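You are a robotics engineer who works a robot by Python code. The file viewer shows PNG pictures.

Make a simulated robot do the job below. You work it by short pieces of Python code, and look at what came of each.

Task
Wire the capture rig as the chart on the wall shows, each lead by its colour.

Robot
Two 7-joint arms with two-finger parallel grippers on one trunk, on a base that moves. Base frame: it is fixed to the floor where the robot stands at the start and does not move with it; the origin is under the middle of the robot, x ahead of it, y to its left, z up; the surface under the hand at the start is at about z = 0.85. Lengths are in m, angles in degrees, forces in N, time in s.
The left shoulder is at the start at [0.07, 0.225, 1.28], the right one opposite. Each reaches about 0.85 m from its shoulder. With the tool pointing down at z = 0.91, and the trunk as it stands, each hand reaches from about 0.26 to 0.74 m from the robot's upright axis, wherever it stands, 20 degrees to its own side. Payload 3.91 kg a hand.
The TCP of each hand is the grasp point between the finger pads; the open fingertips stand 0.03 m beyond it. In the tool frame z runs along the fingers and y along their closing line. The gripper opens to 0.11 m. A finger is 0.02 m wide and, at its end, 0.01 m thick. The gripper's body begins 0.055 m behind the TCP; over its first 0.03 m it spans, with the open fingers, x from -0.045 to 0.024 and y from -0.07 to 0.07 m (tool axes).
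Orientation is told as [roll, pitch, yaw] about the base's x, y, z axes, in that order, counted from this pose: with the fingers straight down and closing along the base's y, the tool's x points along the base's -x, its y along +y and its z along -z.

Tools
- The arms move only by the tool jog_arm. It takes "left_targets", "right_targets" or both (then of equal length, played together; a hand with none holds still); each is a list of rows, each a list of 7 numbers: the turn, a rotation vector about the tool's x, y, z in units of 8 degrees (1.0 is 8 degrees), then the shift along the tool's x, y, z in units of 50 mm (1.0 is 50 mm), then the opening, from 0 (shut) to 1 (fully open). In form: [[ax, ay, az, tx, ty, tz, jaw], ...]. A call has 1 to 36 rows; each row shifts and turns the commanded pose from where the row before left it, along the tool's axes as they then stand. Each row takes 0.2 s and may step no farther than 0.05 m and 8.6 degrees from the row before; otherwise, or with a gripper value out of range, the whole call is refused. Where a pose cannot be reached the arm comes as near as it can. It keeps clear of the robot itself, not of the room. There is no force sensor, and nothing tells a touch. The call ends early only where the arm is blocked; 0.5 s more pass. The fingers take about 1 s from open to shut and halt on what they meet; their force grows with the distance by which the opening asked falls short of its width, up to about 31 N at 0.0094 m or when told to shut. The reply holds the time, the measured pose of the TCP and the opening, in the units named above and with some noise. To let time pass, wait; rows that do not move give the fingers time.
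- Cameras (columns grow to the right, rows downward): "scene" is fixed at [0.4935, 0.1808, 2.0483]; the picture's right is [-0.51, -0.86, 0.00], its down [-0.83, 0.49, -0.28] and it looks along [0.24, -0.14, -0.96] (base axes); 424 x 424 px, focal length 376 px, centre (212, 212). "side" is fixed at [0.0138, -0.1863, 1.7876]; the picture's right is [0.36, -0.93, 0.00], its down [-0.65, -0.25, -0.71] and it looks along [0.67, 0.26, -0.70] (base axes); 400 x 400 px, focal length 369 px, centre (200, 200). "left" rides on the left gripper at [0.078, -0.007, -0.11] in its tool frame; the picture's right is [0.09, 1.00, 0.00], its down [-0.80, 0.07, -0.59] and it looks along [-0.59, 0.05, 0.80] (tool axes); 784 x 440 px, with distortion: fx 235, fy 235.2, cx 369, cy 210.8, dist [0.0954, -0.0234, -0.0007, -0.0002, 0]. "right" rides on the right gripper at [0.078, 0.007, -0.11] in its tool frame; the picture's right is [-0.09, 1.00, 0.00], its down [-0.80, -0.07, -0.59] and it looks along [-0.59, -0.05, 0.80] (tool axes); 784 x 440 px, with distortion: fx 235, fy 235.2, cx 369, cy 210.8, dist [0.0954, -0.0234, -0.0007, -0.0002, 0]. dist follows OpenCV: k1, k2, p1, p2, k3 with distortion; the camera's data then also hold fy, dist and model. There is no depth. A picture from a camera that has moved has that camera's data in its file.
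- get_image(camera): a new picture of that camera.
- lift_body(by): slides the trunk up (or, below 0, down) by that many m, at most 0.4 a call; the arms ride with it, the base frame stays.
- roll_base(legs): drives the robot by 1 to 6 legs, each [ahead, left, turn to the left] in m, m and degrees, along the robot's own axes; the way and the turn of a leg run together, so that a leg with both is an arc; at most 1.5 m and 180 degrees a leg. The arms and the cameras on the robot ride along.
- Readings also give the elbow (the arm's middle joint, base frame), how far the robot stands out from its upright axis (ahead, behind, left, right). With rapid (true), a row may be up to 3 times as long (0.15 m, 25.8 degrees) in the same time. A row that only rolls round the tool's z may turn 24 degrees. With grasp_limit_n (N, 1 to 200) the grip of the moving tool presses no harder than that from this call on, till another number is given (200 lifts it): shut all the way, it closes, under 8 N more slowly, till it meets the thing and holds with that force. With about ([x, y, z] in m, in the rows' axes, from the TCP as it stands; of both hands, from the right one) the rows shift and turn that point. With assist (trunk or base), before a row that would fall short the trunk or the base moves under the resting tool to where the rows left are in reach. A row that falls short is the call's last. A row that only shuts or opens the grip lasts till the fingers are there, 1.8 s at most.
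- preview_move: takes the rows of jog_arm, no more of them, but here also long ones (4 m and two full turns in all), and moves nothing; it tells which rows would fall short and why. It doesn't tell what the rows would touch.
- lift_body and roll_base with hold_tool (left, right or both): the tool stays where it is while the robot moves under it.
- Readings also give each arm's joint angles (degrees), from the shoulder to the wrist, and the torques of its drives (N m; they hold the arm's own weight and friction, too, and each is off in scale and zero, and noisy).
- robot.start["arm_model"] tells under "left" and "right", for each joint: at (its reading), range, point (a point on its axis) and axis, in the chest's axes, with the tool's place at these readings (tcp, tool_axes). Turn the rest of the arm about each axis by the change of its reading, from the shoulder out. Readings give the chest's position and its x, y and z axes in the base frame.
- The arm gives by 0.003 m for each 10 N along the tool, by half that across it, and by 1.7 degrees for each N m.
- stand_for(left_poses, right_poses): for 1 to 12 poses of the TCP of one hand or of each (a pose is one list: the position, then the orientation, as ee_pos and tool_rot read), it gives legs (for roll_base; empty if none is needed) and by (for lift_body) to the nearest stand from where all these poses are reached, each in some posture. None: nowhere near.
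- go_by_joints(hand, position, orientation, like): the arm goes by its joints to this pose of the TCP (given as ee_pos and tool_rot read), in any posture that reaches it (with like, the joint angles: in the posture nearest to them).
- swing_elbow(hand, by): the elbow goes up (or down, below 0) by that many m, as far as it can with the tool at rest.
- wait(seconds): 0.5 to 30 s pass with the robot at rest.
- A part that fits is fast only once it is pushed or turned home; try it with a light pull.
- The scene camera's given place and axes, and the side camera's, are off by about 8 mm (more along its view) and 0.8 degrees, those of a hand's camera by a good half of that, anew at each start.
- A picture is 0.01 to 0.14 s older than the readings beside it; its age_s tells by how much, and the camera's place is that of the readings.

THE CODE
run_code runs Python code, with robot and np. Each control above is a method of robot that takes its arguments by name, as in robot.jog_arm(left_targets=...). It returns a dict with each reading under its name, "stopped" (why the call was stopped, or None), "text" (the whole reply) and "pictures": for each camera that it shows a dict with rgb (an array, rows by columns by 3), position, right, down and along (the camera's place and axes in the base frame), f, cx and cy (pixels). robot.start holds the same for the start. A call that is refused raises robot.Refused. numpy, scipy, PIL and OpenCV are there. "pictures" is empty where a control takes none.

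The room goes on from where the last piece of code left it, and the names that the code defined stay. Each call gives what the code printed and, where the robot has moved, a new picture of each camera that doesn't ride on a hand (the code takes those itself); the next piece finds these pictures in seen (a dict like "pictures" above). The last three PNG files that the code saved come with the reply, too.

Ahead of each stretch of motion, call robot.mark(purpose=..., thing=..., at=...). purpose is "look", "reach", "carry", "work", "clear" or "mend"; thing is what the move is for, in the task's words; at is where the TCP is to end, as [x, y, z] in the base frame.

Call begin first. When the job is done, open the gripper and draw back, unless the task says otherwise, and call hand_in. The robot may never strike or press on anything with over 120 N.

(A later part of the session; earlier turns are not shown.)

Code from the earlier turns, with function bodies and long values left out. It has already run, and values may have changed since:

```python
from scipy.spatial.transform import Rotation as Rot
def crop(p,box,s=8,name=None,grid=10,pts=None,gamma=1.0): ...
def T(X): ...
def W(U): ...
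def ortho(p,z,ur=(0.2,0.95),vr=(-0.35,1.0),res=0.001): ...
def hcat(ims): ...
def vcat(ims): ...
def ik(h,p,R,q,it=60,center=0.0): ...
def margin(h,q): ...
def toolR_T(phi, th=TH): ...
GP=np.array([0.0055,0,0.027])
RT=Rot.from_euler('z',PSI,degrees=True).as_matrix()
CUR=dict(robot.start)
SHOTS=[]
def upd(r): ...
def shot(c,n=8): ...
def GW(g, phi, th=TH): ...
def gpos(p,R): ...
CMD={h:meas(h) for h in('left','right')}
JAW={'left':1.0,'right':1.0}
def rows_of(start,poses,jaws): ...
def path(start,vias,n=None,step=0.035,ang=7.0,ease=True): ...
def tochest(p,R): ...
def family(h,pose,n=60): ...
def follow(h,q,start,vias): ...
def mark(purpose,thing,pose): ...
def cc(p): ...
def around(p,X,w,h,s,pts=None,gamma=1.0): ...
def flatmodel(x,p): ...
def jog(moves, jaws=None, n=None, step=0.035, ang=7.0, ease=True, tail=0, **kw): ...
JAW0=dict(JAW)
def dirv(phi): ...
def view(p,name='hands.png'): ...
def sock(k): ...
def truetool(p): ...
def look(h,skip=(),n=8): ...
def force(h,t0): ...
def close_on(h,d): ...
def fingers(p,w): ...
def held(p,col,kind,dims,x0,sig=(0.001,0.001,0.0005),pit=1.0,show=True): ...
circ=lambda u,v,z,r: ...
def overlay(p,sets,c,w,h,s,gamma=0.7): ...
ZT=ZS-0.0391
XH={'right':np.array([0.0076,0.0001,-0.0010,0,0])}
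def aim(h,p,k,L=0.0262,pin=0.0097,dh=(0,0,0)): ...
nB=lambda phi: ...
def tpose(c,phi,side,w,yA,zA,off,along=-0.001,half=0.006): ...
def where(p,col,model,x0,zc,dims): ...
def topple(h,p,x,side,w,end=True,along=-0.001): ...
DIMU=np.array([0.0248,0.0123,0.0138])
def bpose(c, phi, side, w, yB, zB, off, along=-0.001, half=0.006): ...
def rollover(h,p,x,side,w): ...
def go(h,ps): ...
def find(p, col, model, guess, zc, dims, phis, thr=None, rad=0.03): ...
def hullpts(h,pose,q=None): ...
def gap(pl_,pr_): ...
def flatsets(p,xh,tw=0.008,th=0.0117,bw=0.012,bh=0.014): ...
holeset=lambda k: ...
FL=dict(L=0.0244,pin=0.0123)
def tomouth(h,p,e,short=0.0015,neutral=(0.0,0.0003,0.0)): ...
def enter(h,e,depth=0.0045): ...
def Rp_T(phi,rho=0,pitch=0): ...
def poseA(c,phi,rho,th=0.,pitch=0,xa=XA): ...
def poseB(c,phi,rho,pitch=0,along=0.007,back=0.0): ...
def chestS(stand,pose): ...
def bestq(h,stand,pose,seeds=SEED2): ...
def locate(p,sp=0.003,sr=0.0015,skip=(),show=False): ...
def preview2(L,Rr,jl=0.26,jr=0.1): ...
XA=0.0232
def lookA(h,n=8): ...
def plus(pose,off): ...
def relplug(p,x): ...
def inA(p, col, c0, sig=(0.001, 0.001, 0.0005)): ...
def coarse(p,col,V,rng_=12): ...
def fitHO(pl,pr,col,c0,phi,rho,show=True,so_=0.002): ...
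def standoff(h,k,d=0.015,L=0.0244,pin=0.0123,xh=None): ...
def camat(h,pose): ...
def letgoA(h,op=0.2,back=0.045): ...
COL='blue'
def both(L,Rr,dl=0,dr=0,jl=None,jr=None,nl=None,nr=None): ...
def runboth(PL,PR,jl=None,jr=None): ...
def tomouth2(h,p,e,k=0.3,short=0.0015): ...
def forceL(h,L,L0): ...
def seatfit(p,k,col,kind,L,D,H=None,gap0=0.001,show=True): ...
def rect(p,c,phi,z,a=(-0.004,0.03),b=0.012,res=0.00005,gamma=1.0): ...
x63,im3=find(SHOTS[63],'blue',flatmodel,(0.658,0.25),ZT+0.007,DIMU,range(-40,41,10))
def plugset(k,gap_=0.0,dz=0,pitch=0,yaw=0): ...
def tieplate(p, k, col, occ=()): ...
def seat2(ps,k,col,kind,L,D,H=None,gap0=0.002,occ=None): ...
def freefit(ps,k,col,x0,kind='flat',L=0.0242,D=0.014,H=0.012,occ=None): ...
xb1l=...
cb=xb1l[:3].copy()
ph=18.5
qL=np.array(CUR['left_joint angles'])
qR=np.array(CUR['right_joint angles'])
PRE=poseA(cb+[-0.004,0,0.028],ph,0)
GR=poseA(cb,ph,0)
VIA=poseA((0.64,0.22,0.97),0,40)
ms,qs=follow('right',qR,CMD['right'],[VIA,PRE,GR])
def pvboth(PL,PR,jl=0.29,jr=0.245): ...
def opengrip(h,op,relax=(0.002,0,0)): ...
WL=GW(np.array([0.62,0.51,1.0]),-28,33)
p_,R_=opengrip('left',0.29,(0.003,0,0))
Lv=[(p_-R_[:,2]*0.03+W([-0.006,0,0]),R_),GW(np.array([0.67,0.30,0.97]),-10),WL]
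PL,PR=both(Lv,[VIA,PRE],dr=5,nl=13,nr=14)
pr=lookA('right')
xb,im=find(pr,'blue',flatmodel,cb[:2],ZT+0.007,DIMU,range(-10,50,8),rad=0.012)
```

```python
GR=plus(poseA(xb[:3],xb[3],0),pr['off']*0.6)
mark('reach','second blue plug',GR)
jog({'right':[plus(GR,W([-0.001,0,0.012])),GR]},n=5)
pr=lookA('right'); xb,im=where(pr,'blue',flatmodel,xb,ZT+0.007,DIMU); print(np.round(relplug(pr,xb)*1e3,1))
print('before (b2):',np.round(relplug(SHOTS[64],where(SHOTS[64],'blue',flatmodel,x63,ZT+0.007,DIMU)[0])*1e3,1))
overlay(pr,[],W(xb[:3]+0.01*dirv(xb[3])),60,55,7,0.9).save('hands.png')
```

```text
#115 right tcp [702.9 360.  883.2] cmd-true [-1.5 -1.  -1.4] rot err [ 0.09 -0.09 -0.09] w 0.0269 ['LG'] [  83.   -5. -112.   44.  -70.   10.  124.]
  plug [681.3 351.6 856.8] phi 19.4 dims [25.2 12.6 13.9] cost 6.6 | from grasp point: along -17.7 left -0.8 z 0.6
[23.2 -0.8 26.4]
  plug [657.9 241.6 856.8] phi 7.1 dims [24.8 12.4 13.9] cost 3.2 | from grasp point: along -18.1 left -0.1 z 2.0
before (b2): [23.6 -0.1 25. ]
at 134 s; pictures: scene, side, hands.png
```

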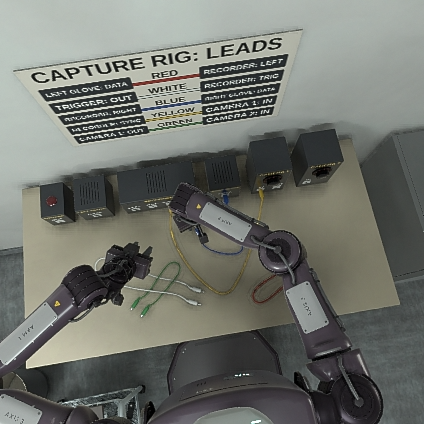

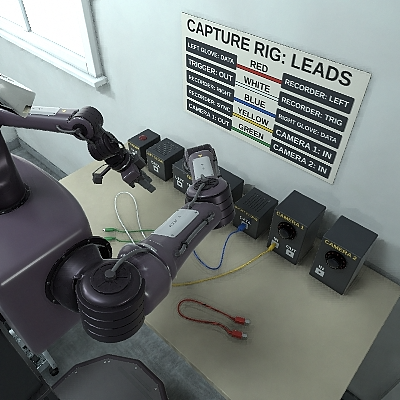

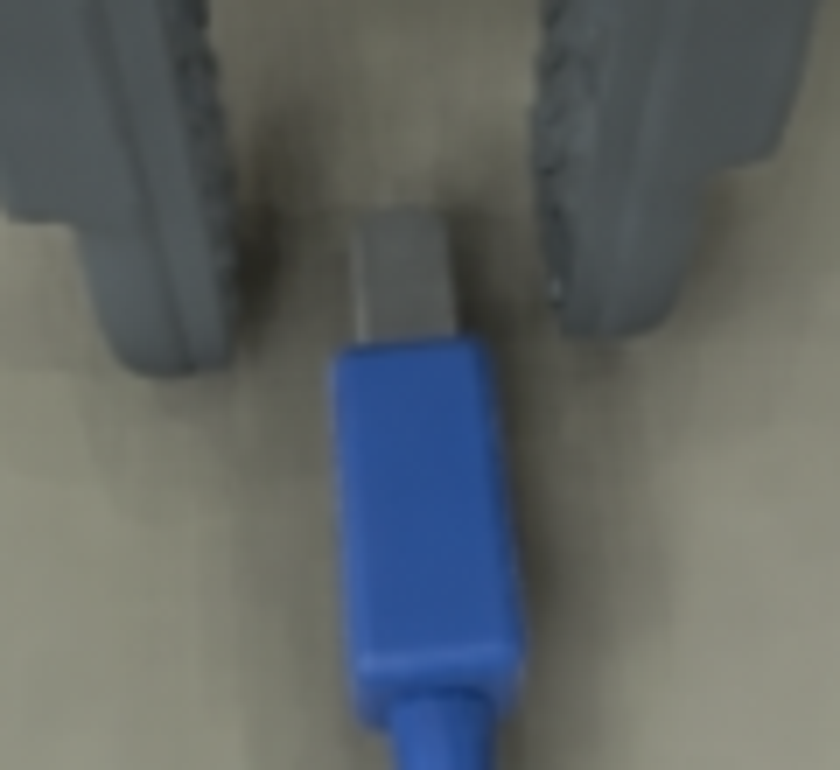

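```python
hcat([crop(p,(335,120,405,200),8,None,5,None,0.9) for p in(SHOTS[64],SHOTS[65],pr)]).save('hands.png')
xa_,_=inA(SHOTS[64],'blue',np.array([0.0236,0,0.025]),sig=(0.003,0.003,0.003))
xa_,_=inA(SHOTS[65],'blue',np.array([0.0259,0,0.024]),sig=(0.003,0.003,0.003))
xa_,_=inA(pr,'blue',np.array([0.0232,-0.0008,0.0255]),sig=(0.003,0.003,0.003))
```

```text
in tongue hand [25.76  0.13 23.43  0.11  0.51] 3.8 193
 in tongue hand [26.15  0.4  23.58 -0.48  1.06] 4.8 194
 in tongue hand [25.93 -0.49 25.03 -0.1  -0.29] 4.9 192
at 134 s; pictures: hands.png
```

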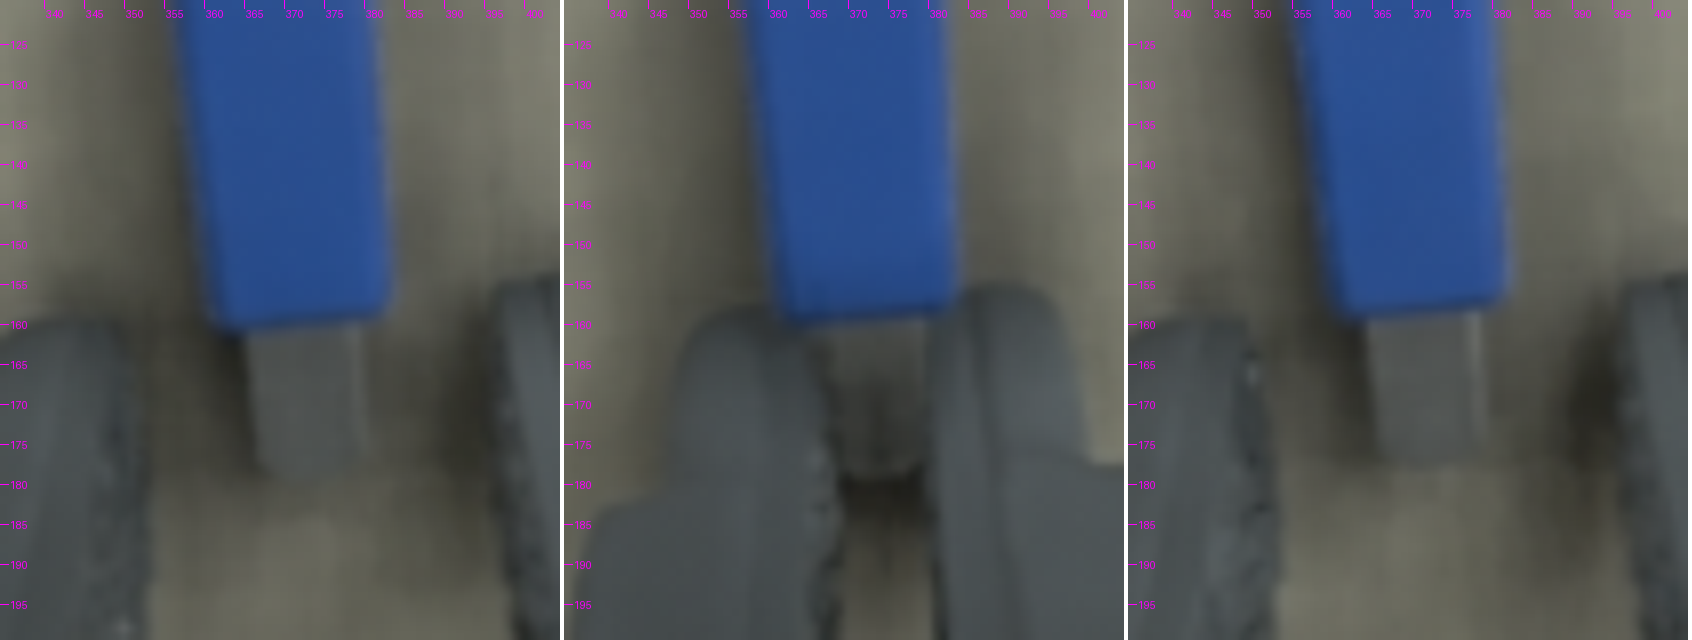

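```python
close_on('right',-0.0005*nB(xb[3])+[0,0,-0.0008])
pr=shot('right'); print(pr['w'])
xa,im=inA(pr,'blue',np.array([0.026,0.0003,0.0242]))
assert 0.006<pr['w']<0.0078
HC=np.array([0.62,0.34,0.98]); HPHI=-20; HRHO=80
PAh=poseA(HC,HPHI,HRHO); cpred=T(PAh[0]+PAh[1]@xa[:3]); print(np.round(cpred*1e3,1))
offL=W([0,-0.002,0.0003])
PBh=plus(poseB(cpred,HPHI+1.5,HRHO,along=0.0077,back=0.004),offL)
Rv=[poseA(xb[:3]+[-0.012,0,0.04],xb[3]-3,3),poseA((0.635,0.345,0.955),0,38),PAh]
Lv=[plus(poseB(cpred+[0,0.045,0],HPHI,HRHO+3,back=0.055),offL),plus(poseB(cpred,HPHI+1.5,HRHO,along=0.0077,back=0.03),offL),PBh]
PL,PR=both(Lv,Rv,dl=10,nl=11,nr=15)
print([round(gap(a,b),3) for a,b in zip(PL,PR)]); print(pvboth(PL,PR,0.29,0))
im.save('fit.png')
```

```text
0.0071
 in tongue hand [26.29 -0.12 23.59  0.91 -0.16] 5.5 194
[616.9 338.9 980.3]
[np.float64(0.076), np.float64(0.076), np.float64(0.08), np.float64(0.09), np.float64(0.104), np.float64(0.113), np.float64(0.115), np.float64(0.115), np.float64(0.116), np.float64(0.118), np.float64(0.115), np.float64(0.106), np.float64(0.096), np.float64(0.085), np.float64(0.074), np.float64(0.064), np.float64(0.055), np.float64(0.039), np.float64(0.026), np.float64(0.016), np.float64(0.011)]
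every row is in reach
at 136 s; pictures: scene, side, fit.png
```

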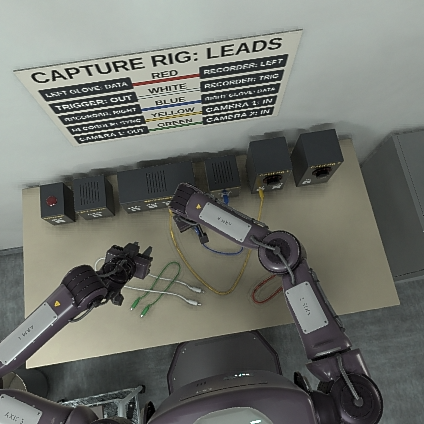

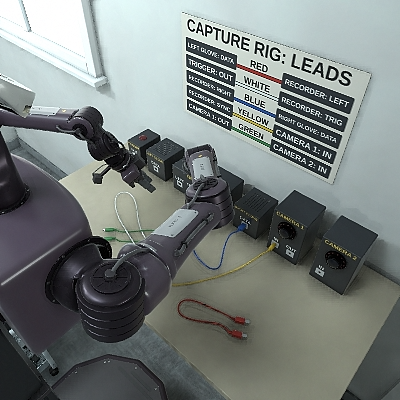

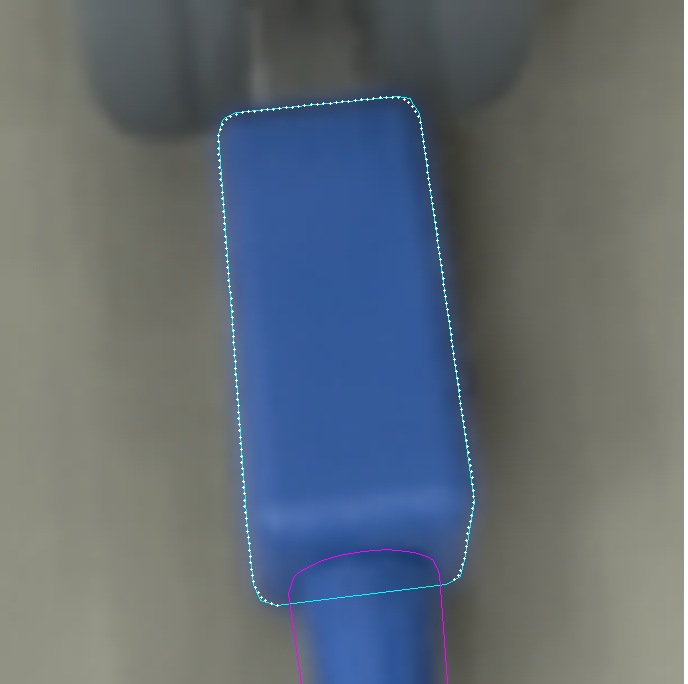

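```python
mark('carry','second blue plug: turn it flat for the socket',PAh)
runboth(PL,PR,0.29,0.0)
pl=lookA('left'); pr=shot('right')
x2,im=fitHO(pl,pr,COL,cpred,HPHI+1.5,HRHO)
def relB(pl,x2):
    P_,R_=truetool(pl); Rp=R_@toolR_T(0).T; r=Rp.T@(W(x2[:3])-(P_+R_@GP))
    Rq=Rp.T@RT@Rp_T(x2[3],x2[5]-90,x2[4]); a=Rot.from_matrix(Rq).as_euler('ZYX',degrees=True)
    print('plug from left grasp point',np.round(r*1e3,2),'yaw %.1f pitch %.1f roll %.1f'%(a[0],-a[1],a[2]),CUR['left_grip_width'],CUR['right_grip_width']); return r,Rp,a
r,Rp,a=relB(pl,x2)
vcat([im,hcat([around(pl,x2[:3],70,60,5,None,0.8),around(pr,x2[:3],70,60,5,None,0.8)])]).save('hands.png')
```

```text
#117 left tcp [ 598.4  351.6 1007.3] cmd-true [ 0.1 -3.3  1.3] rot err [ 0.24  0.04 -0.04] w 0.0321 ['LEFT', 'TRIG', 'RIGHT'] [ 80.  34. -90. 118. -61. -36. 146.]
 plug [614.3 342.3 982.3] phi -17.9 pitch 0.4 rho 79.1 cam off [ 5.3 -0.1 -1.2] 14.3 234
plug from left grasp point [ 7.    0.54 -0.02] yaw 0.4 pitch 0.5 roll -1.1 0.0321 0.0071
at 141 s; pictures: scene, side, hands.png
```

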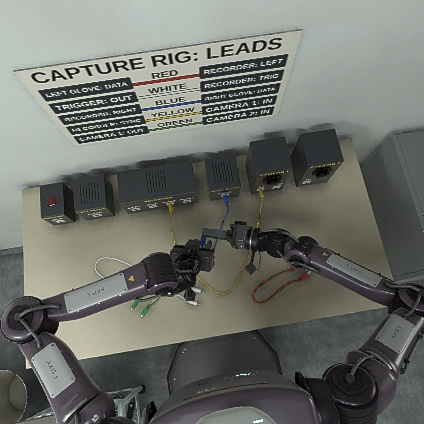

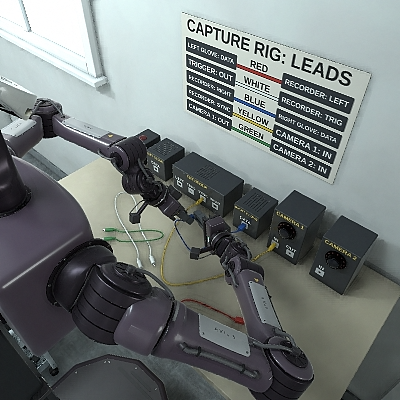

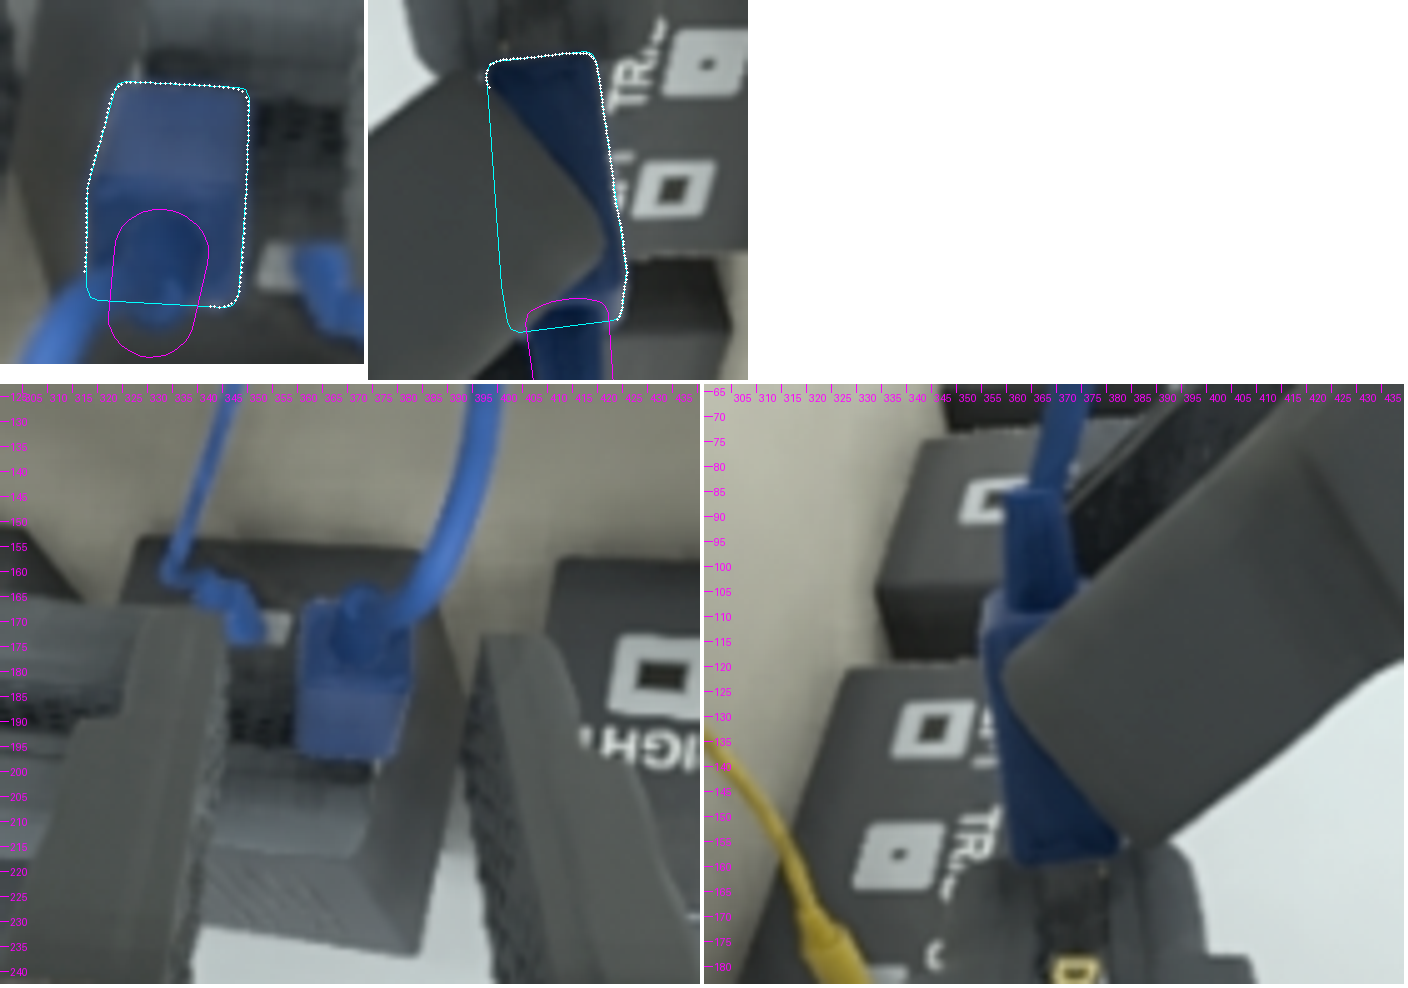

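```python
mark('reach','second blue plug (hand-over)',CMD['left'])
close_on('left',T(Rp@np.array([0,0.0003,0])))
pl=lookA('left'); pr=shot('right')
x2,im=fitHO(pl,pr,COL,x2[:3],x2[3],x2[5]); r,Rp,a=relB(pl,x2)
assert 0.013<CUR['left_grip_width']<0.0148
XH['left']=np.array([r[0],0.0002,r[2],0,0.5])
P1=letgoA('right')
PA=poseA((0.63,0.24,1.0),-20,80)
SL=standoff('left','RIGHT'); SLin=standoff('left','RIGHT',-0.0123); g0=gpos(*SL)[0]
PL,PR=both([GW(g0+[-0.05,-0.008,0.035],-5,35),GW(g0+[-0.015,0,0.002],0,34.5),SL],[P1,PA],dl=2,nl=11,nr=6)
print([round(gap(a,b),3) for a,b in zip(PL,PR)])
mark('carry','blue plug to RECORDER: RIGHT',SL)
runboth(PL,PR)
pl=look('left'); pr=shot('right')
xh,im=held(pl,'blue','flat',(0.0248,0.0139,0.0123),XH['left'][:3],sig=(0.0005,0.001,0.0005))
e=aim('left',pl,'RIGHT',**FL)
S=[*flatsets(pl,XH['left'],0.0117,0.008,0.014,0.012),holeset('RIGHT')]
c=W(sock('RIGHT')-[0.02,0,0])
hcat([im,overlay(pl,S,c,35,40,8),overlay(pr,S,c,25,40,8)]).save('hands.png')
```

```text
#119 left tcp [ 598.6  351.3 1007.6] cmd-true [ 0.  -2.8  1. ] rot err [ 0.41 -0.03  0.04] w 0.0138 ['LEFT', 'TRIG', 'RIGHT'] [ 80.  34. -90. 118. -62. -36. 146.]
 plug [616.  341.3 982.2] phi -16.9 pitch 0.4 rho 80.4 cam off [ 2.2 -0.5 -0. ] 13.4 247
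plug from left grasp point [ 8.73  0.22 -0.41] yaw 1.2 pitch 0.6 roll 0.0 0.0138 0.0071
[np.float64(0.009), np.float64(0.008), np.float64(0.022), np.float64(0.05), np.float64(0.061), np.float64(0.06), np.float64(0.055), np.float64(0.057), np.float64(0.059), np.float64(0.062), np.float64(0.063), np.float64(0.064), np.float64(0.065)]
#121 left true g [729.61 371.51 888.78] phi -0.05 th 34.49 roll -0.02 | cam-true [1.57 0.81 0.24] | cmd-true [ 0.1  -0.24  0.63] | w 0.0138 ['LG', 'LEFT', 'TRIG']
 held [ 8.71  0.22 -0.57  0.6   0.95 13.81] 3.97 56
   tip->hole [15.1  -0.21  0.63]  front->plate 27.40
at 147 s; pictures: scene, side, hands.png
```

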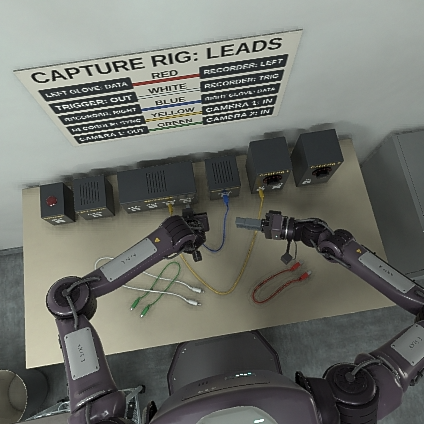

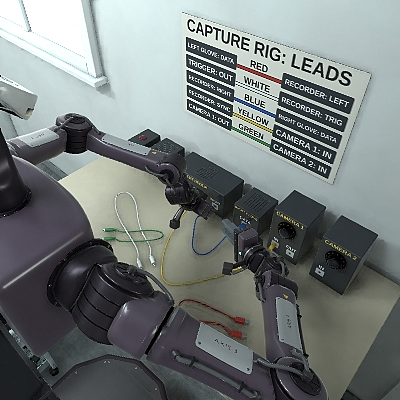

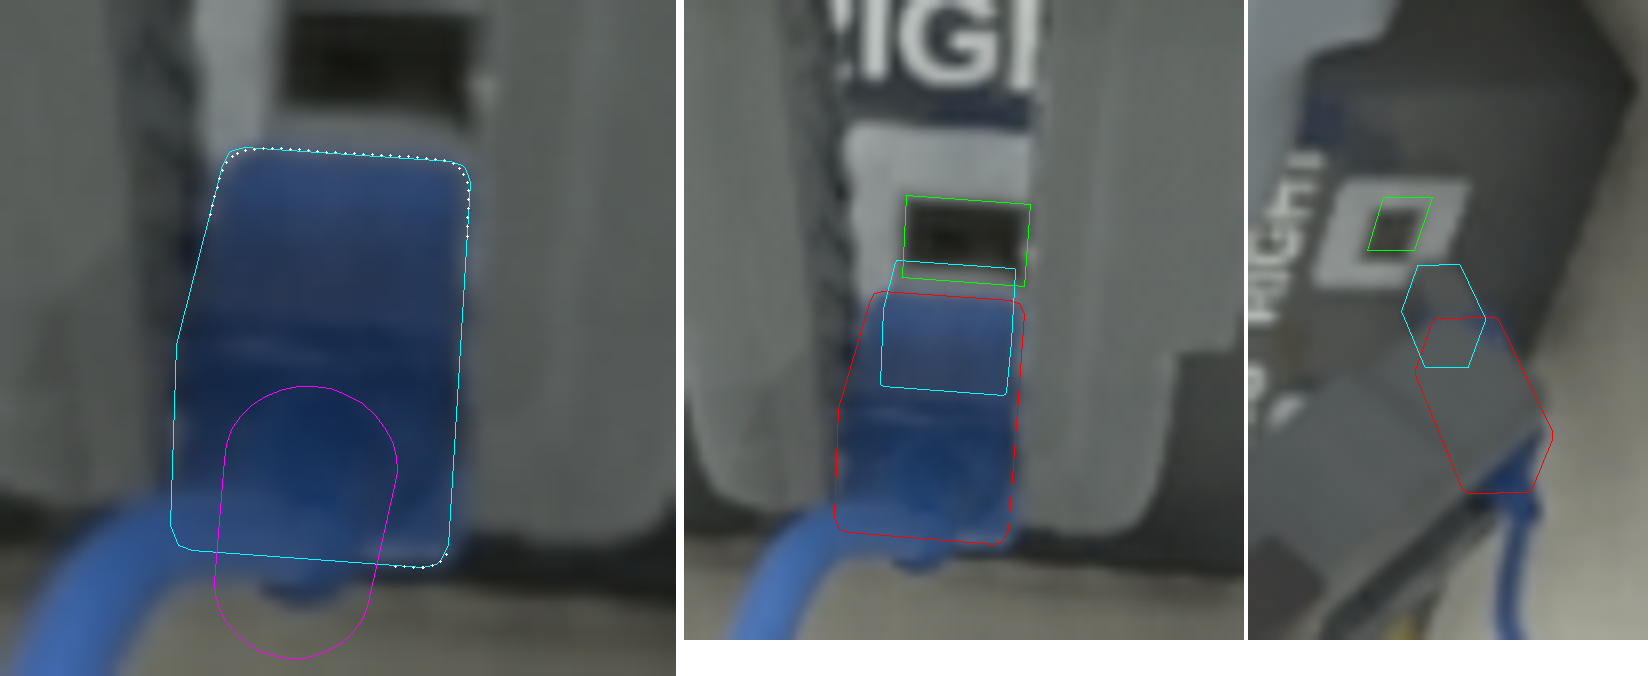

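```python
p121=pl
XH['left']=np.array([0.0087,0.0002,-0.0005,0.4,0.7])
e=aim('left',pl,'RIGHT',dh=(0,0,0.0005),**FL)
mark('carry','blue plug to RECORDER: RIGHT',SLin)
tomouth2('left',pl,e)
T0=np.array(CUR['left_joint torques'])
pl=look('left'); pr=shot('right')
e=aim('left',pl,'RIGHT',dh=(0,0,0.0005),**FL)
S=[*flatsets(pl,XH['left'],0.0117,0.008,0.014,0.012),holeset('RIGHT')]
c=W(sock('RIGHT')-[0.01,0,0])
tieplate(pl,'RG','blue'); x,im=seat2([pl],'RG','blue','flat',0.0242,0.014,0.012); pl.pop('q_')
vcat([hcat([overlay(pl,S,c,30,30,10),overlay(pl,[],c,30,30,10),overlay(pr,[],c,20,30,10)]),hcat([im,overlay(pl,[],W(sock('RG')-[0.005,0,0]),25,22,14,0.7)])]).save('hands.png')
```

```text
tip->hole [15.13 -0.38  1.14]  front->plate 27.43
#123 left true g [741.99 371.38 890.8 ] phi -0.16 th 34.44 roll -0.04 | cam-true [2.99 1.17 0.71] | cmd-true [ 1.32 -0.42 -0.43] | w 0.0138 ['LG', 'LEFT', 'TRIG']
   tip->hole [ 2.75 -0.19 -0.84]  front->plate 15.05
 tie left [ 0.75 -0.97 -0.09] 80 of 146
RG gap 1.14 v,z,yaw,pitch,bleed [-0.14  0.86 -0.13  1.43  0.22] 10.9 168
at 148 s; pictures: scene, side, hands.png
```

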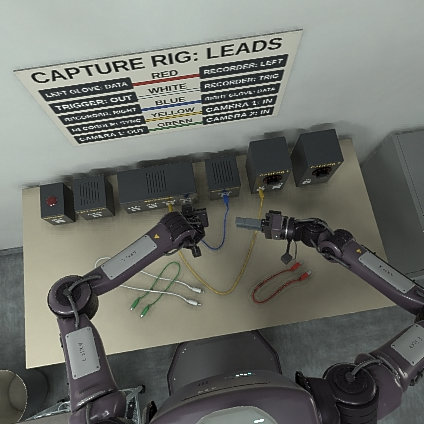

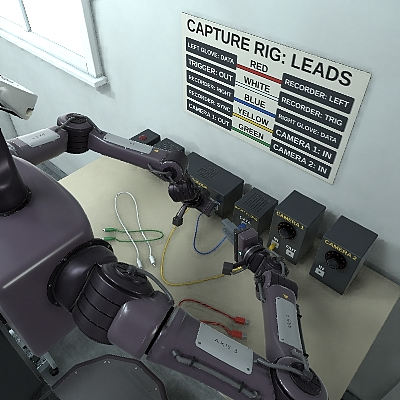

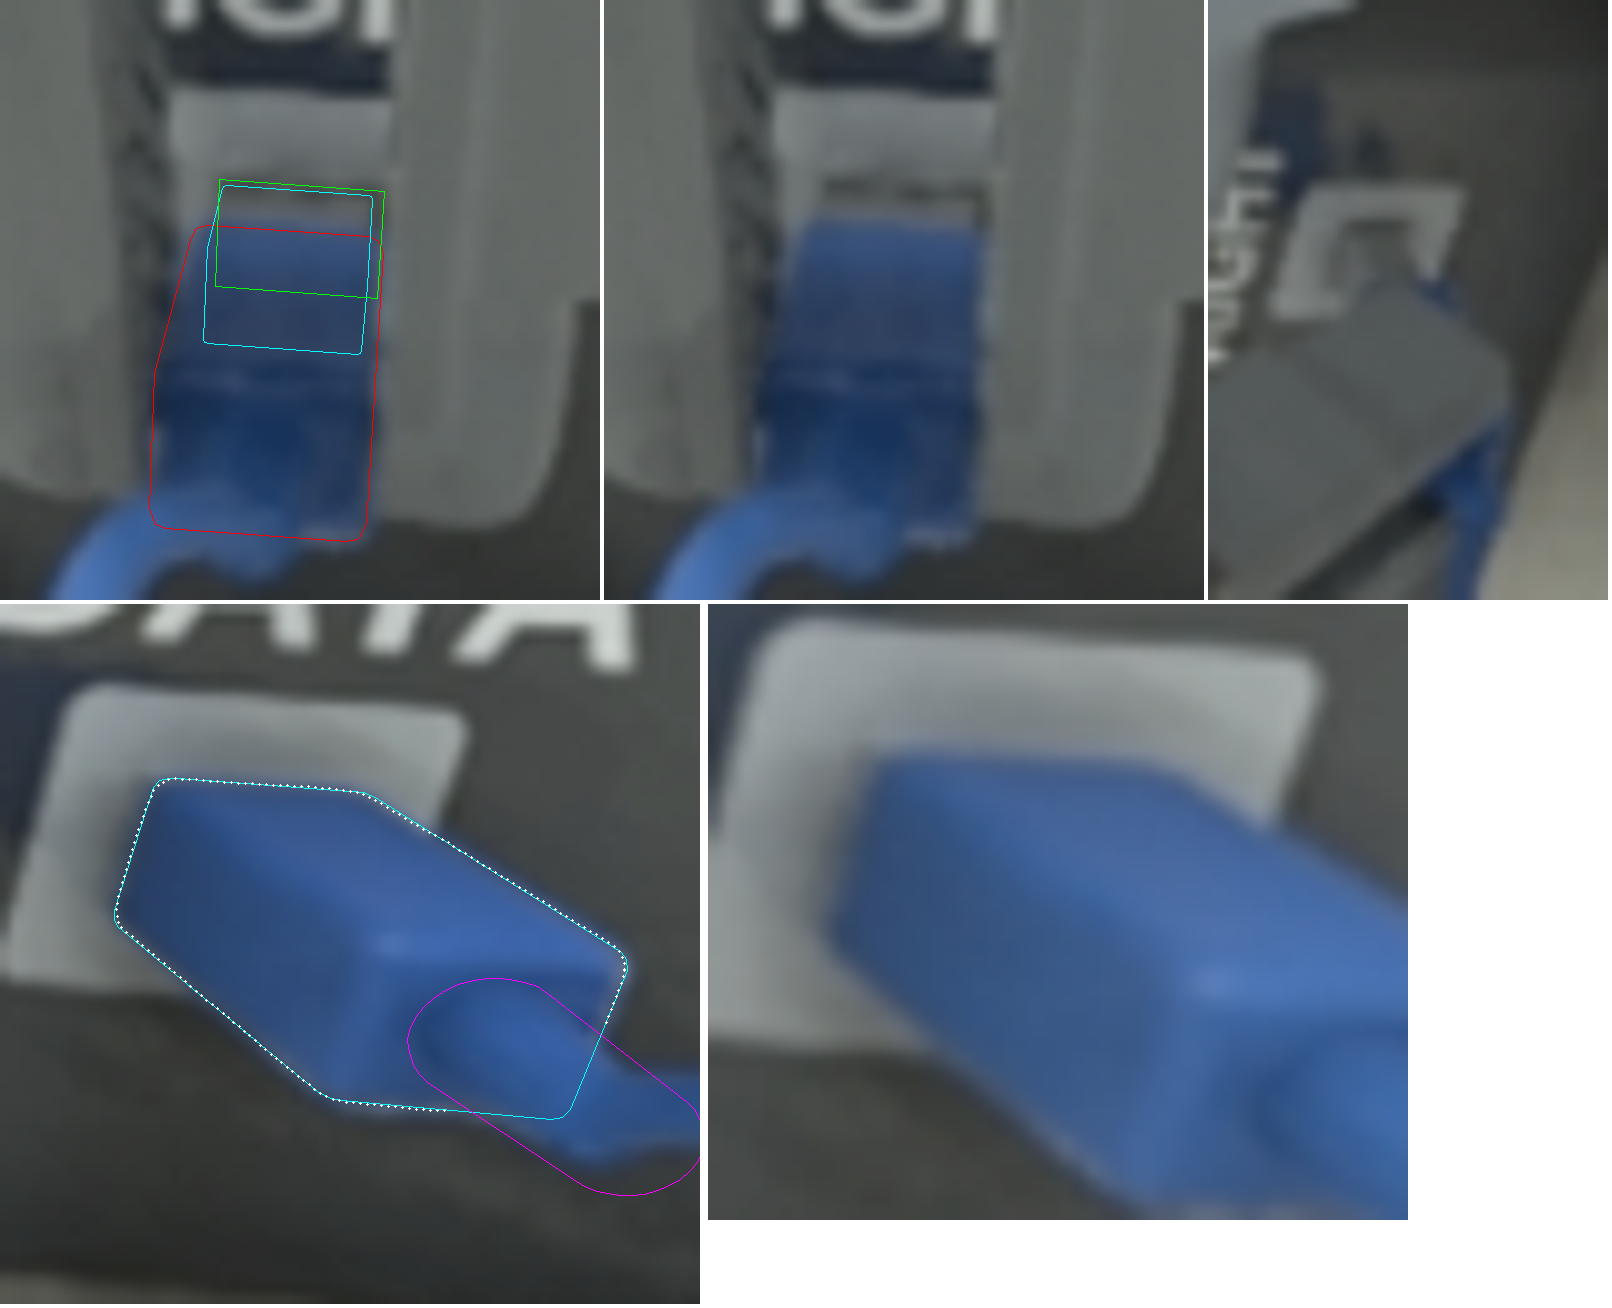

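```python
mark('work','blue plug into RECORDER: RIGHT',SLin)
u0=pl['g'][0]
enter('left',np.array([0.0025,-0.0003,-0.0005]),0.008)
pl=look('left'); print('force',np.round(force('left',T0),1)); e=aim('left',pl,'RIGHT',**FL)
if pl['g'][0]-u0>0.0052:
    g,phi,th,_=gpos(*CMD['left']); d=0.7545+0.012-g[0]
    jog({'left':[GW(g+[d,0.0003,0.0],phi,th+1.0)]},n=5)
    pl=look('left'); print('force',np.round(force('left',T0),1))
    xh,im=held(pl,'blue','flat',(0.0248,0.0139,0.0123),XH['left'][:3],sig=(0.001,0.001,0.0005)); e=aim('left',pl,'RIGHT',**FL)
pr=shot('right')
S=[*flatsets(pl,XH['left'],0.0117,0.008,0.014,0.012),holeset('RIGHT')]
hcat([overlay(pl,S,c,30,30,10),overlay(pl,[],c,30,30,10),overlay(pr,[],c,20,30,10)]).save('hands.png')
```

```text
#125 left true g [747.86 371.45 891.  ] phi -0.28 th 33.99 roll 0.03 | cam-true [-0.17  1.4  -0.96] | cmd-true [ 5.95 -0.79 -1.14] | w 0.0138 ['LG', 'LEFT', 'TRIG']
force [ 5.8 -1.3 -0.8]
   tip->hole [-3.12 -0.2  -1.29]  front->plate 9.18
#126 left true g [753.5  371.47 890.31] phi -0.24 th 34.39 roll 0.27 | cam-true [1.24 1.19 1.31] | cmd-true [13.   -0.51 -0.44] | w 0.0138 ['LEFT', 'TRIG']
force [16.4 -2.1 -2.2]
 held [ 8.97  0.27 -0.46  0.37  1.46 13.8 ] 3.31 57
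   tip->hole [-8.76 -0.24 -0.83]  front->plate 3.54
at 150 s; pictures: scene, side, hands.png
```

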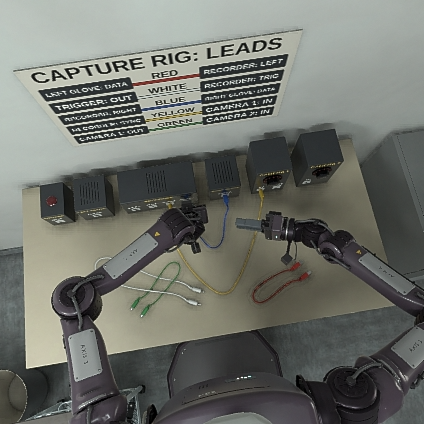

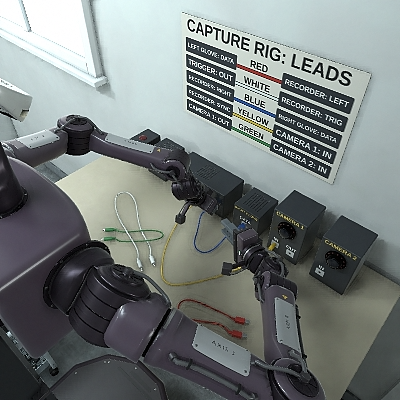

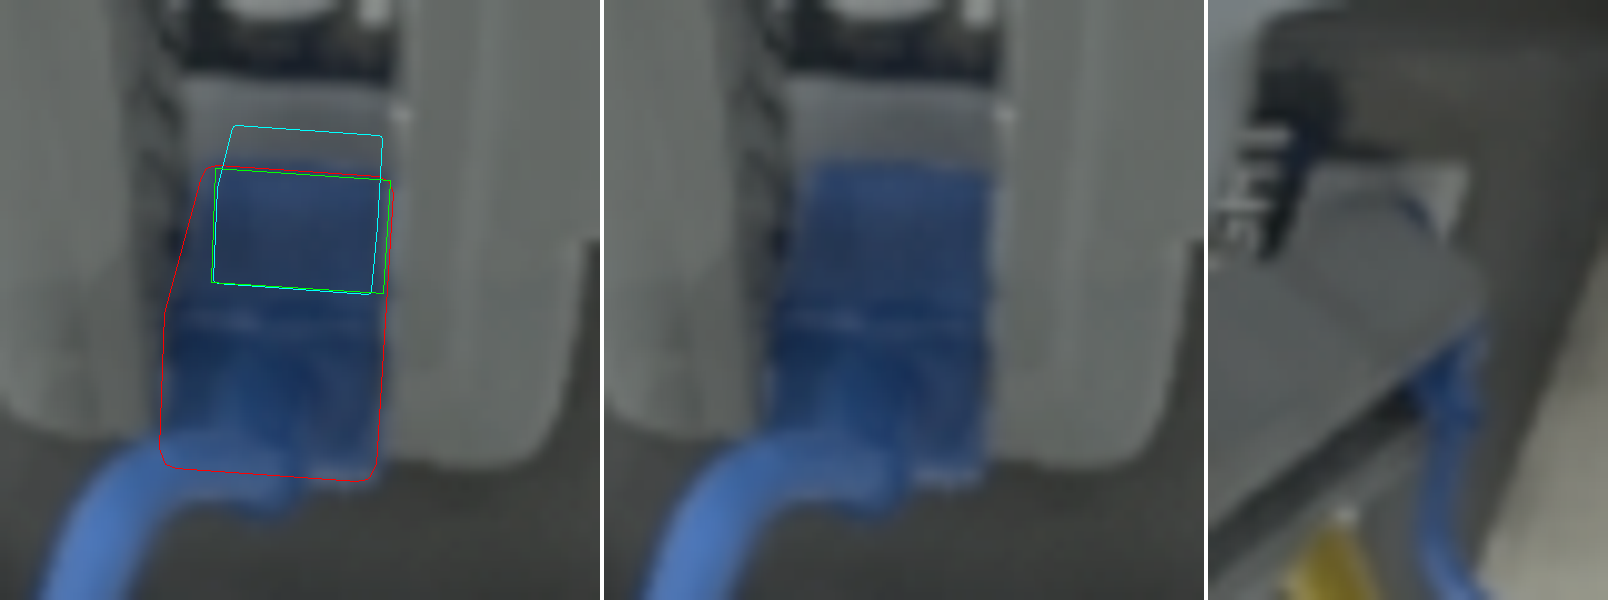

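```python
g,phi,th,_=gpos(*CMD['left'])
jog({'left':[GW(g+[0.0035,0.0004,0.0003],phi,th+0.3)]},n=2)
pl=look('left'); print('force',np.round(force('left',T0),1))
xh,im=held(pl,'blue','flat',(0.0248,0.0139,0.0123),XH['left'][:3],sig=(0.001,0.001,0.0005)); print('centre u',(pl['g'][0]+xh[0])*1e3)
pa=pl; gt=pl['g'].copy(); mark('work','blue plug: light pull',GW(gt,0))
jog({'left':[GW(gt+[-0.0026,-0.0005,-0.0003],0,34.3)]},n=5)
pl=look('left'); print('force',np.round(force('left',T0),1))
xh,im=held(pl,'blue','flat',(0.0248,0.0139,0.0123),xh[:3],sig=(0.001,0.001,0.0005)); print('centre u',(pl['g'][0]+xh[0])*1e3)
hcat([overlay(pa,[holeset('RIGHT')],c,30,30,10),overlay(pl,[holeset('RIGHT')],c,30,30,10)]).save('hands.png')
sc=shot('scene'); ortho(cc(sc),ZT+0.004).save('ortho.png')
```

```text
#128 left true g [754.39 371.49 889.98] phi -0.28 th 34.28 roll 0.28 | cam-true [0.22 2.16 1.38] | cmd-true [15.61 -0.13  0.19] | w 0.0138 ['LEFT', 'TRIG']
force [18.6 -1.1 -0.2]
 held [ 8.76  0.21 -0.38  0.51  2.61 13.86] 3.62 58
centre u 763.1540599868928
#129 left true g [753.79 371.27 890.12] phi 0.03 th 34.57 roll 0.04 | cam-true [ 0.25  1.82 -0.31] | cmd-true [-1.99 -0.28 -0.44] | w 0.0138 ['LEFT', 'TRIG']
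force [-5.8  2.4  0.5]
 held [ 8.78  0.25 -0.41  0.63  2.55 13.8 ] 4.54 58
centre u 762.5616339220342
at 152 s; pictures: scene, side, hands.png, ortho.png
```

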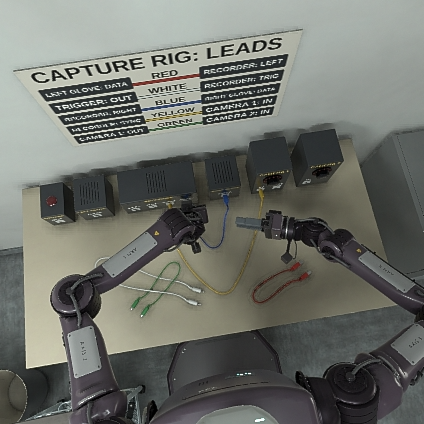

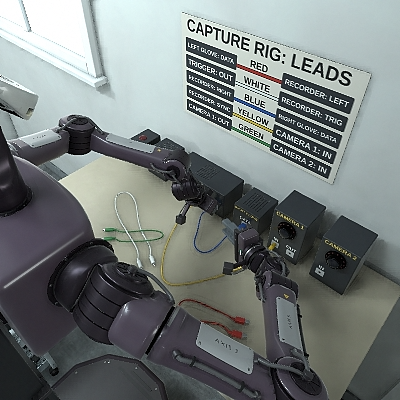

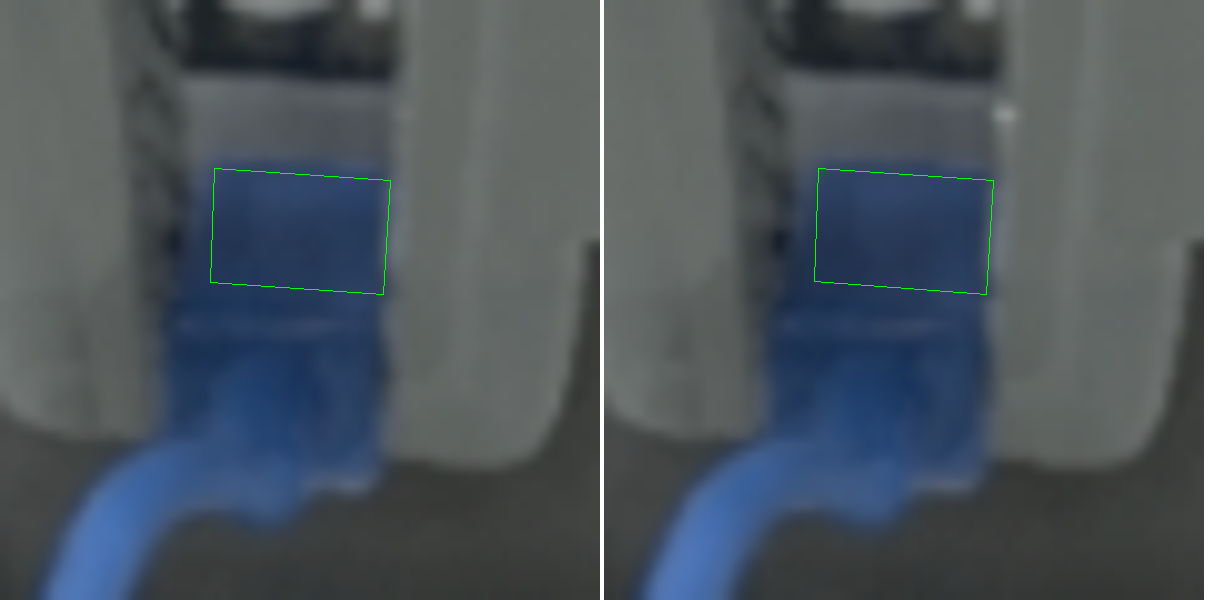

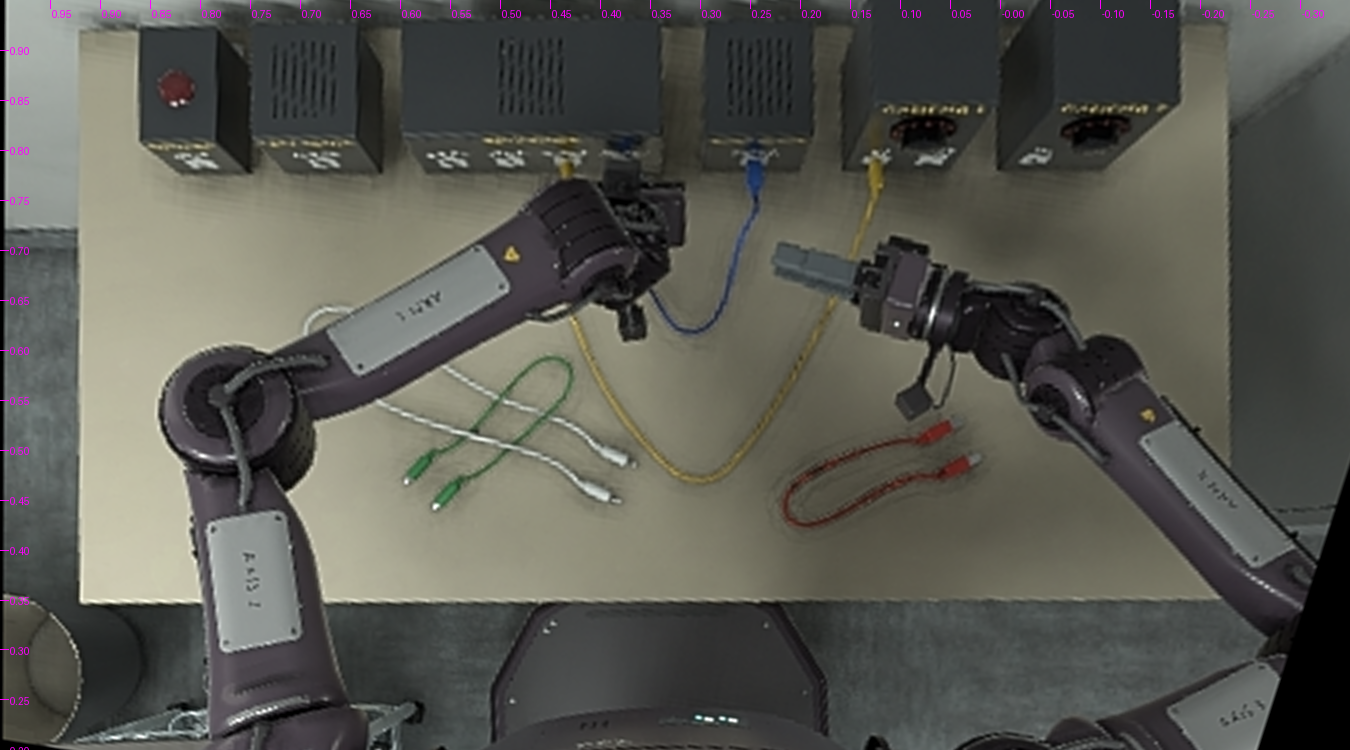

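```python
r1=np.array([0.517,0.062,ZT+0.007]); r2=np.array([0.48,0.045,ZT+0.007]); qR=np.array(CUR['right_joint angles']); qL=np.array(CUR['left_joint angles']); print(np.round(qR),np.round(qL))
def poseAf(c,phi,rho,th=0.,xa=XA):
    p,R=poseA(c,phi,rho,th,xa=xa); return p,R@np.diag([-1,-1,1.])
def pv1(h,vias,start=None,step=0.045,ang=8.4):
    P=path(CMD[h],vias,step=step,ang=ang,ease=False); out=[]
    if len(P)>36: P=[P[int(round(i))] for i in np.linspace(0,len(P)-1,36)]
    return len(P),robot.preview_move(**{h+'_targets':rows_of(CMD[h],P,[0.2]*len(P))})['text']
for th in(-20,0,20):
    for nm,c_ in(('r1',r1),('r2',r2)):
        F=family('right',poseA(c_,-64,0,th),40); print('normal',th,nm,[(np.round(q).astype(int).tolist(),int(margin('right',q))) for q in F])
F=family('right',poseAf(r1,-64,0),40); print('flipped',[(np.round(q).astype(int).tolist(),int(margin('right',q))) for q in F])
for th in(-20,0,20):
    print(th,pv1('right',[poseA((0.58,0.12,0.97),-40,40,th/2),poseA(r1+[0,0,0.03],-64,0,th),poseA(r1,-64,0,th)]))
```

```text
[ 43.  68. -73. 102.  -4.  34. 146.] [ 76.  16. -96.  78. -55. -40. 139.]
normal -20 r1 [([103, -7, 137, 99, 62, 14, -111], 9)]
normal -20 r2 [([-54, 128, 4, 109, -24, 24, -160], 11)]
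normal 0 r1 [([93, 65, -121, 111, -63, -9, -161], 10)]
normal 0 r2 [([-53, 139, 4, 120, -27, 0, -148], 8)]
normal 20 r1 [([-11, 33, -21, 120, 37, -99, 58], 15), ([-11, 4, 12, 118, -58, -102, 111], 13), ([-7, -2, 17, 116, -72, -105, 118], 9), ([-16, 24, -8, 121, 5, -98, 76], 17), ([-14, 29, -14, 121, 21, -98, 67], 16), ([-15, 16, 2, 121, -24, -98, 92], 16), ([89, 54, -121, 116, -74, -30, -141], 9)]
normal 20 r2 [([-9, 45, -35, 123, 72, -101, 39], 11), ([-21, 34, -16, 126, 39, -96, 55], 18), ([-22, 10, 11, 126, -39, -96, 98], 18), ([-17, 2, 18, 124, -61, -99, 110], 15), ([-25, 21, 1, 127, -5, -95, 80], 17), ([-24, 30, -10, 126, 24, -95, 64], 17)]
flipped [([97, 64, -126, 112, -61, -8, 20], 21), ([67, 68, -89, 110, -73, -15, 14], 10)]
-20 (12, 'right hand would fall short: row 11 (row 11: joint 5, 7 at its end (1 is at the shoulder); short by 0.019 m and 7.0 degrees; another posture of the arm reaches the last pose; with assist the robot looks for a place from which the rows are in reach)')
0 (12, 'right hand would fall short: row 9, 10, 11 (row 9: joint 5, 7 at its end (1 is at the shoulder); short by 0.006 m and 3.0 degrees; another posture of the arm reaches the last pose; with assist the robot looks for a place from which the rows are in reach)')
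20 (13, 'right hand would fall short: row 9, 10, 11, 12 (row 9: joint 5, 7 at its end (1 is at the shoulder); short by 0.004 m and 2.0 degrees; another posture of the arm reaches the last pose; with assist the robot looks for a place from which the rows are in reach)')
at 152 s; pictures: scene, side
```

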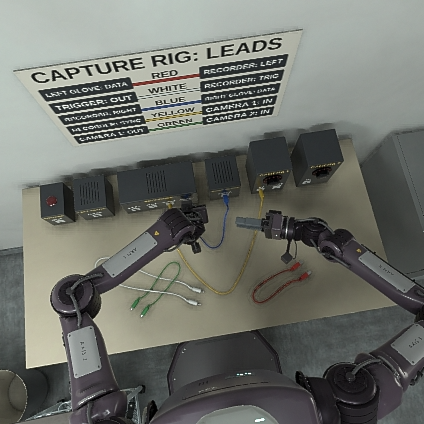

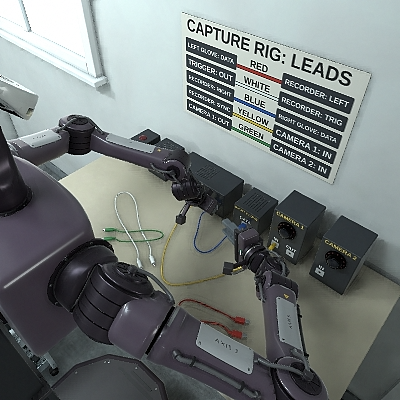

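```python
def bq(h,pose,q0):
    q,e=ik(h,*tochest(*pose),q0,80,0.15); return np.round(q).astype(int).tolist(),int(margin(h,q)),round(e*1e3,1)
qf=np.array([97,64,-126,112,-61,-8,20.]); qh=np.array([45,60,-80,103,0,25,-35.]); qb=np.array([80,25,-90,112,-62,-38,146.])
for nm,c_ in(('r1',r1),('r2',r2)): print(nm,bq('right',poseAf(c_,-64,0),qf))
for c_,ph in[((0.55,0.16,0.98),-30),((0.56,0.18,0.98),-30),((0.56,0.18,0.98),-40),((0.58,0.2,0.98),-30),((0.54,0.18,0.98),-40),((0.6,0.5,1.0),-35),((0.62,0.5,1.0),-25),((0.62,0.48,0.99),-20)]:
    A_=poseAf(c_,ph,80); B_=poseB(c_,ph,80)
    print(c_,ph,'A',bq('right',A_,qh),'B',bq('left',B_,qb),'gap',round(gap(B_,A_),3),'to r2 pickup',round(gap(B_,poseAf(r2,-64,0)),3))
for k in('LG','LEFT'): print(k,bq('left',standoff('left',k),qb),[round(gap(standoff('left',k),poseAf((0.6,v,1.0),-30,80)),3) for v in(0.4,0.45,0.5)])
# length of the red lead
o=ortho(cc(sc),ZT+0.003,ur=(0.40,0.56),vr=(0.0,0.25),res=0.00025); o.save('ortho.png')
```

```text
r1 ([88, 67, -114, 111, -65, -10, 18], 18, np.float64(0.0))
r2 ([86, 74, -114, 117, -65, -13, 15], 18, np.float64(0.0))
(0.55, 0.16, 0.98) -30 A ([30, 87, -80, 113, 19, 33, -33], 30, np.float64(0.0)) B ([73, 3, -86, 101, -68, -43, 146], 16, np.float64(0.0)) gap 0.006 to r2 pickup 0.041
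(0.56, 0.18, 0.98) -30 A ([31, 84, -79, 114, 17, 30, -33], 30, np.float64(0.0)) B ([74, 7, -86, 104, -66, -41, 144], 17, np.float64(0.0)) gap 0.006 to r2 pickup 0.063
(0.56, 0.18, 0.98) -40 A ([26, 85, -80, 119, 26, 19, -34], 25, np.float64(0.0)) B ([79, 11, -91, 105, -57, -31, 133], 26, np.float64(0.0)) gap 0.006 to r2 pickup 0.063
(0.58, 0.2, 0.98) -30 A ([33, 80, -78, 112, 13, 27, -33], 32, np.float64(0.0)) B ([75, 11, -87, 104, -63, -38, 141], 20, np.float64(0.0)) gap 0.006 to r2 pickup 0.089
(0.54, 0.18, 0.98) -40 A ([24, 87, -81, 121, 28, 20, -35], 22, np.float64(0.0)) B ([78, 11, -90, 108, -59, -34, 136], 24, np.float64(0.0)) gap 0.006 to r2 pickup 0.061
(0.6, 0.5, 1.0) -35 A ([39, 33, -81, 107, 11, -17, -45], 36, np.float64(0.0)) B ([87, 72, -96, 125, -47, -6, 106], 18, np.float64(0.0)) gap 0.006 to r2 pickup 0.384
(0.62, 0.5, 1.0) -25 A ([46, 33, -80, 100, 0, -3, -39], 44, np.float64(0.0)) B ([85, 69, -94, 125, -48, -14, 116], 19, np.float64(0.0)) gap 0.006 to r2 pickup 0.388
(0.62, 0.48, 0.99) -20 A ([47, 35, -80, 97, -3, 5, -38], 46, np.float64(0.0)) B ([82, 64, -93, 125, -49, -22, 123], 18, np.float64(0.0)) gap 0.006 to r2 pickup 0.364
LG ([77, 61, -100, 94, -36, -23, 111], 46, np.float64(0.0)) [np.float64(0.202), np.float64(0.153), np.float64(0.104)]
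LEFT ([75, 46, -97, 95, -45, -35, 125], 39, np.float64(0.1)) [np.float64(0.079), np.float64(0.034), np.float64(0.003)]
at 152 s; pictures: ortho.png
```

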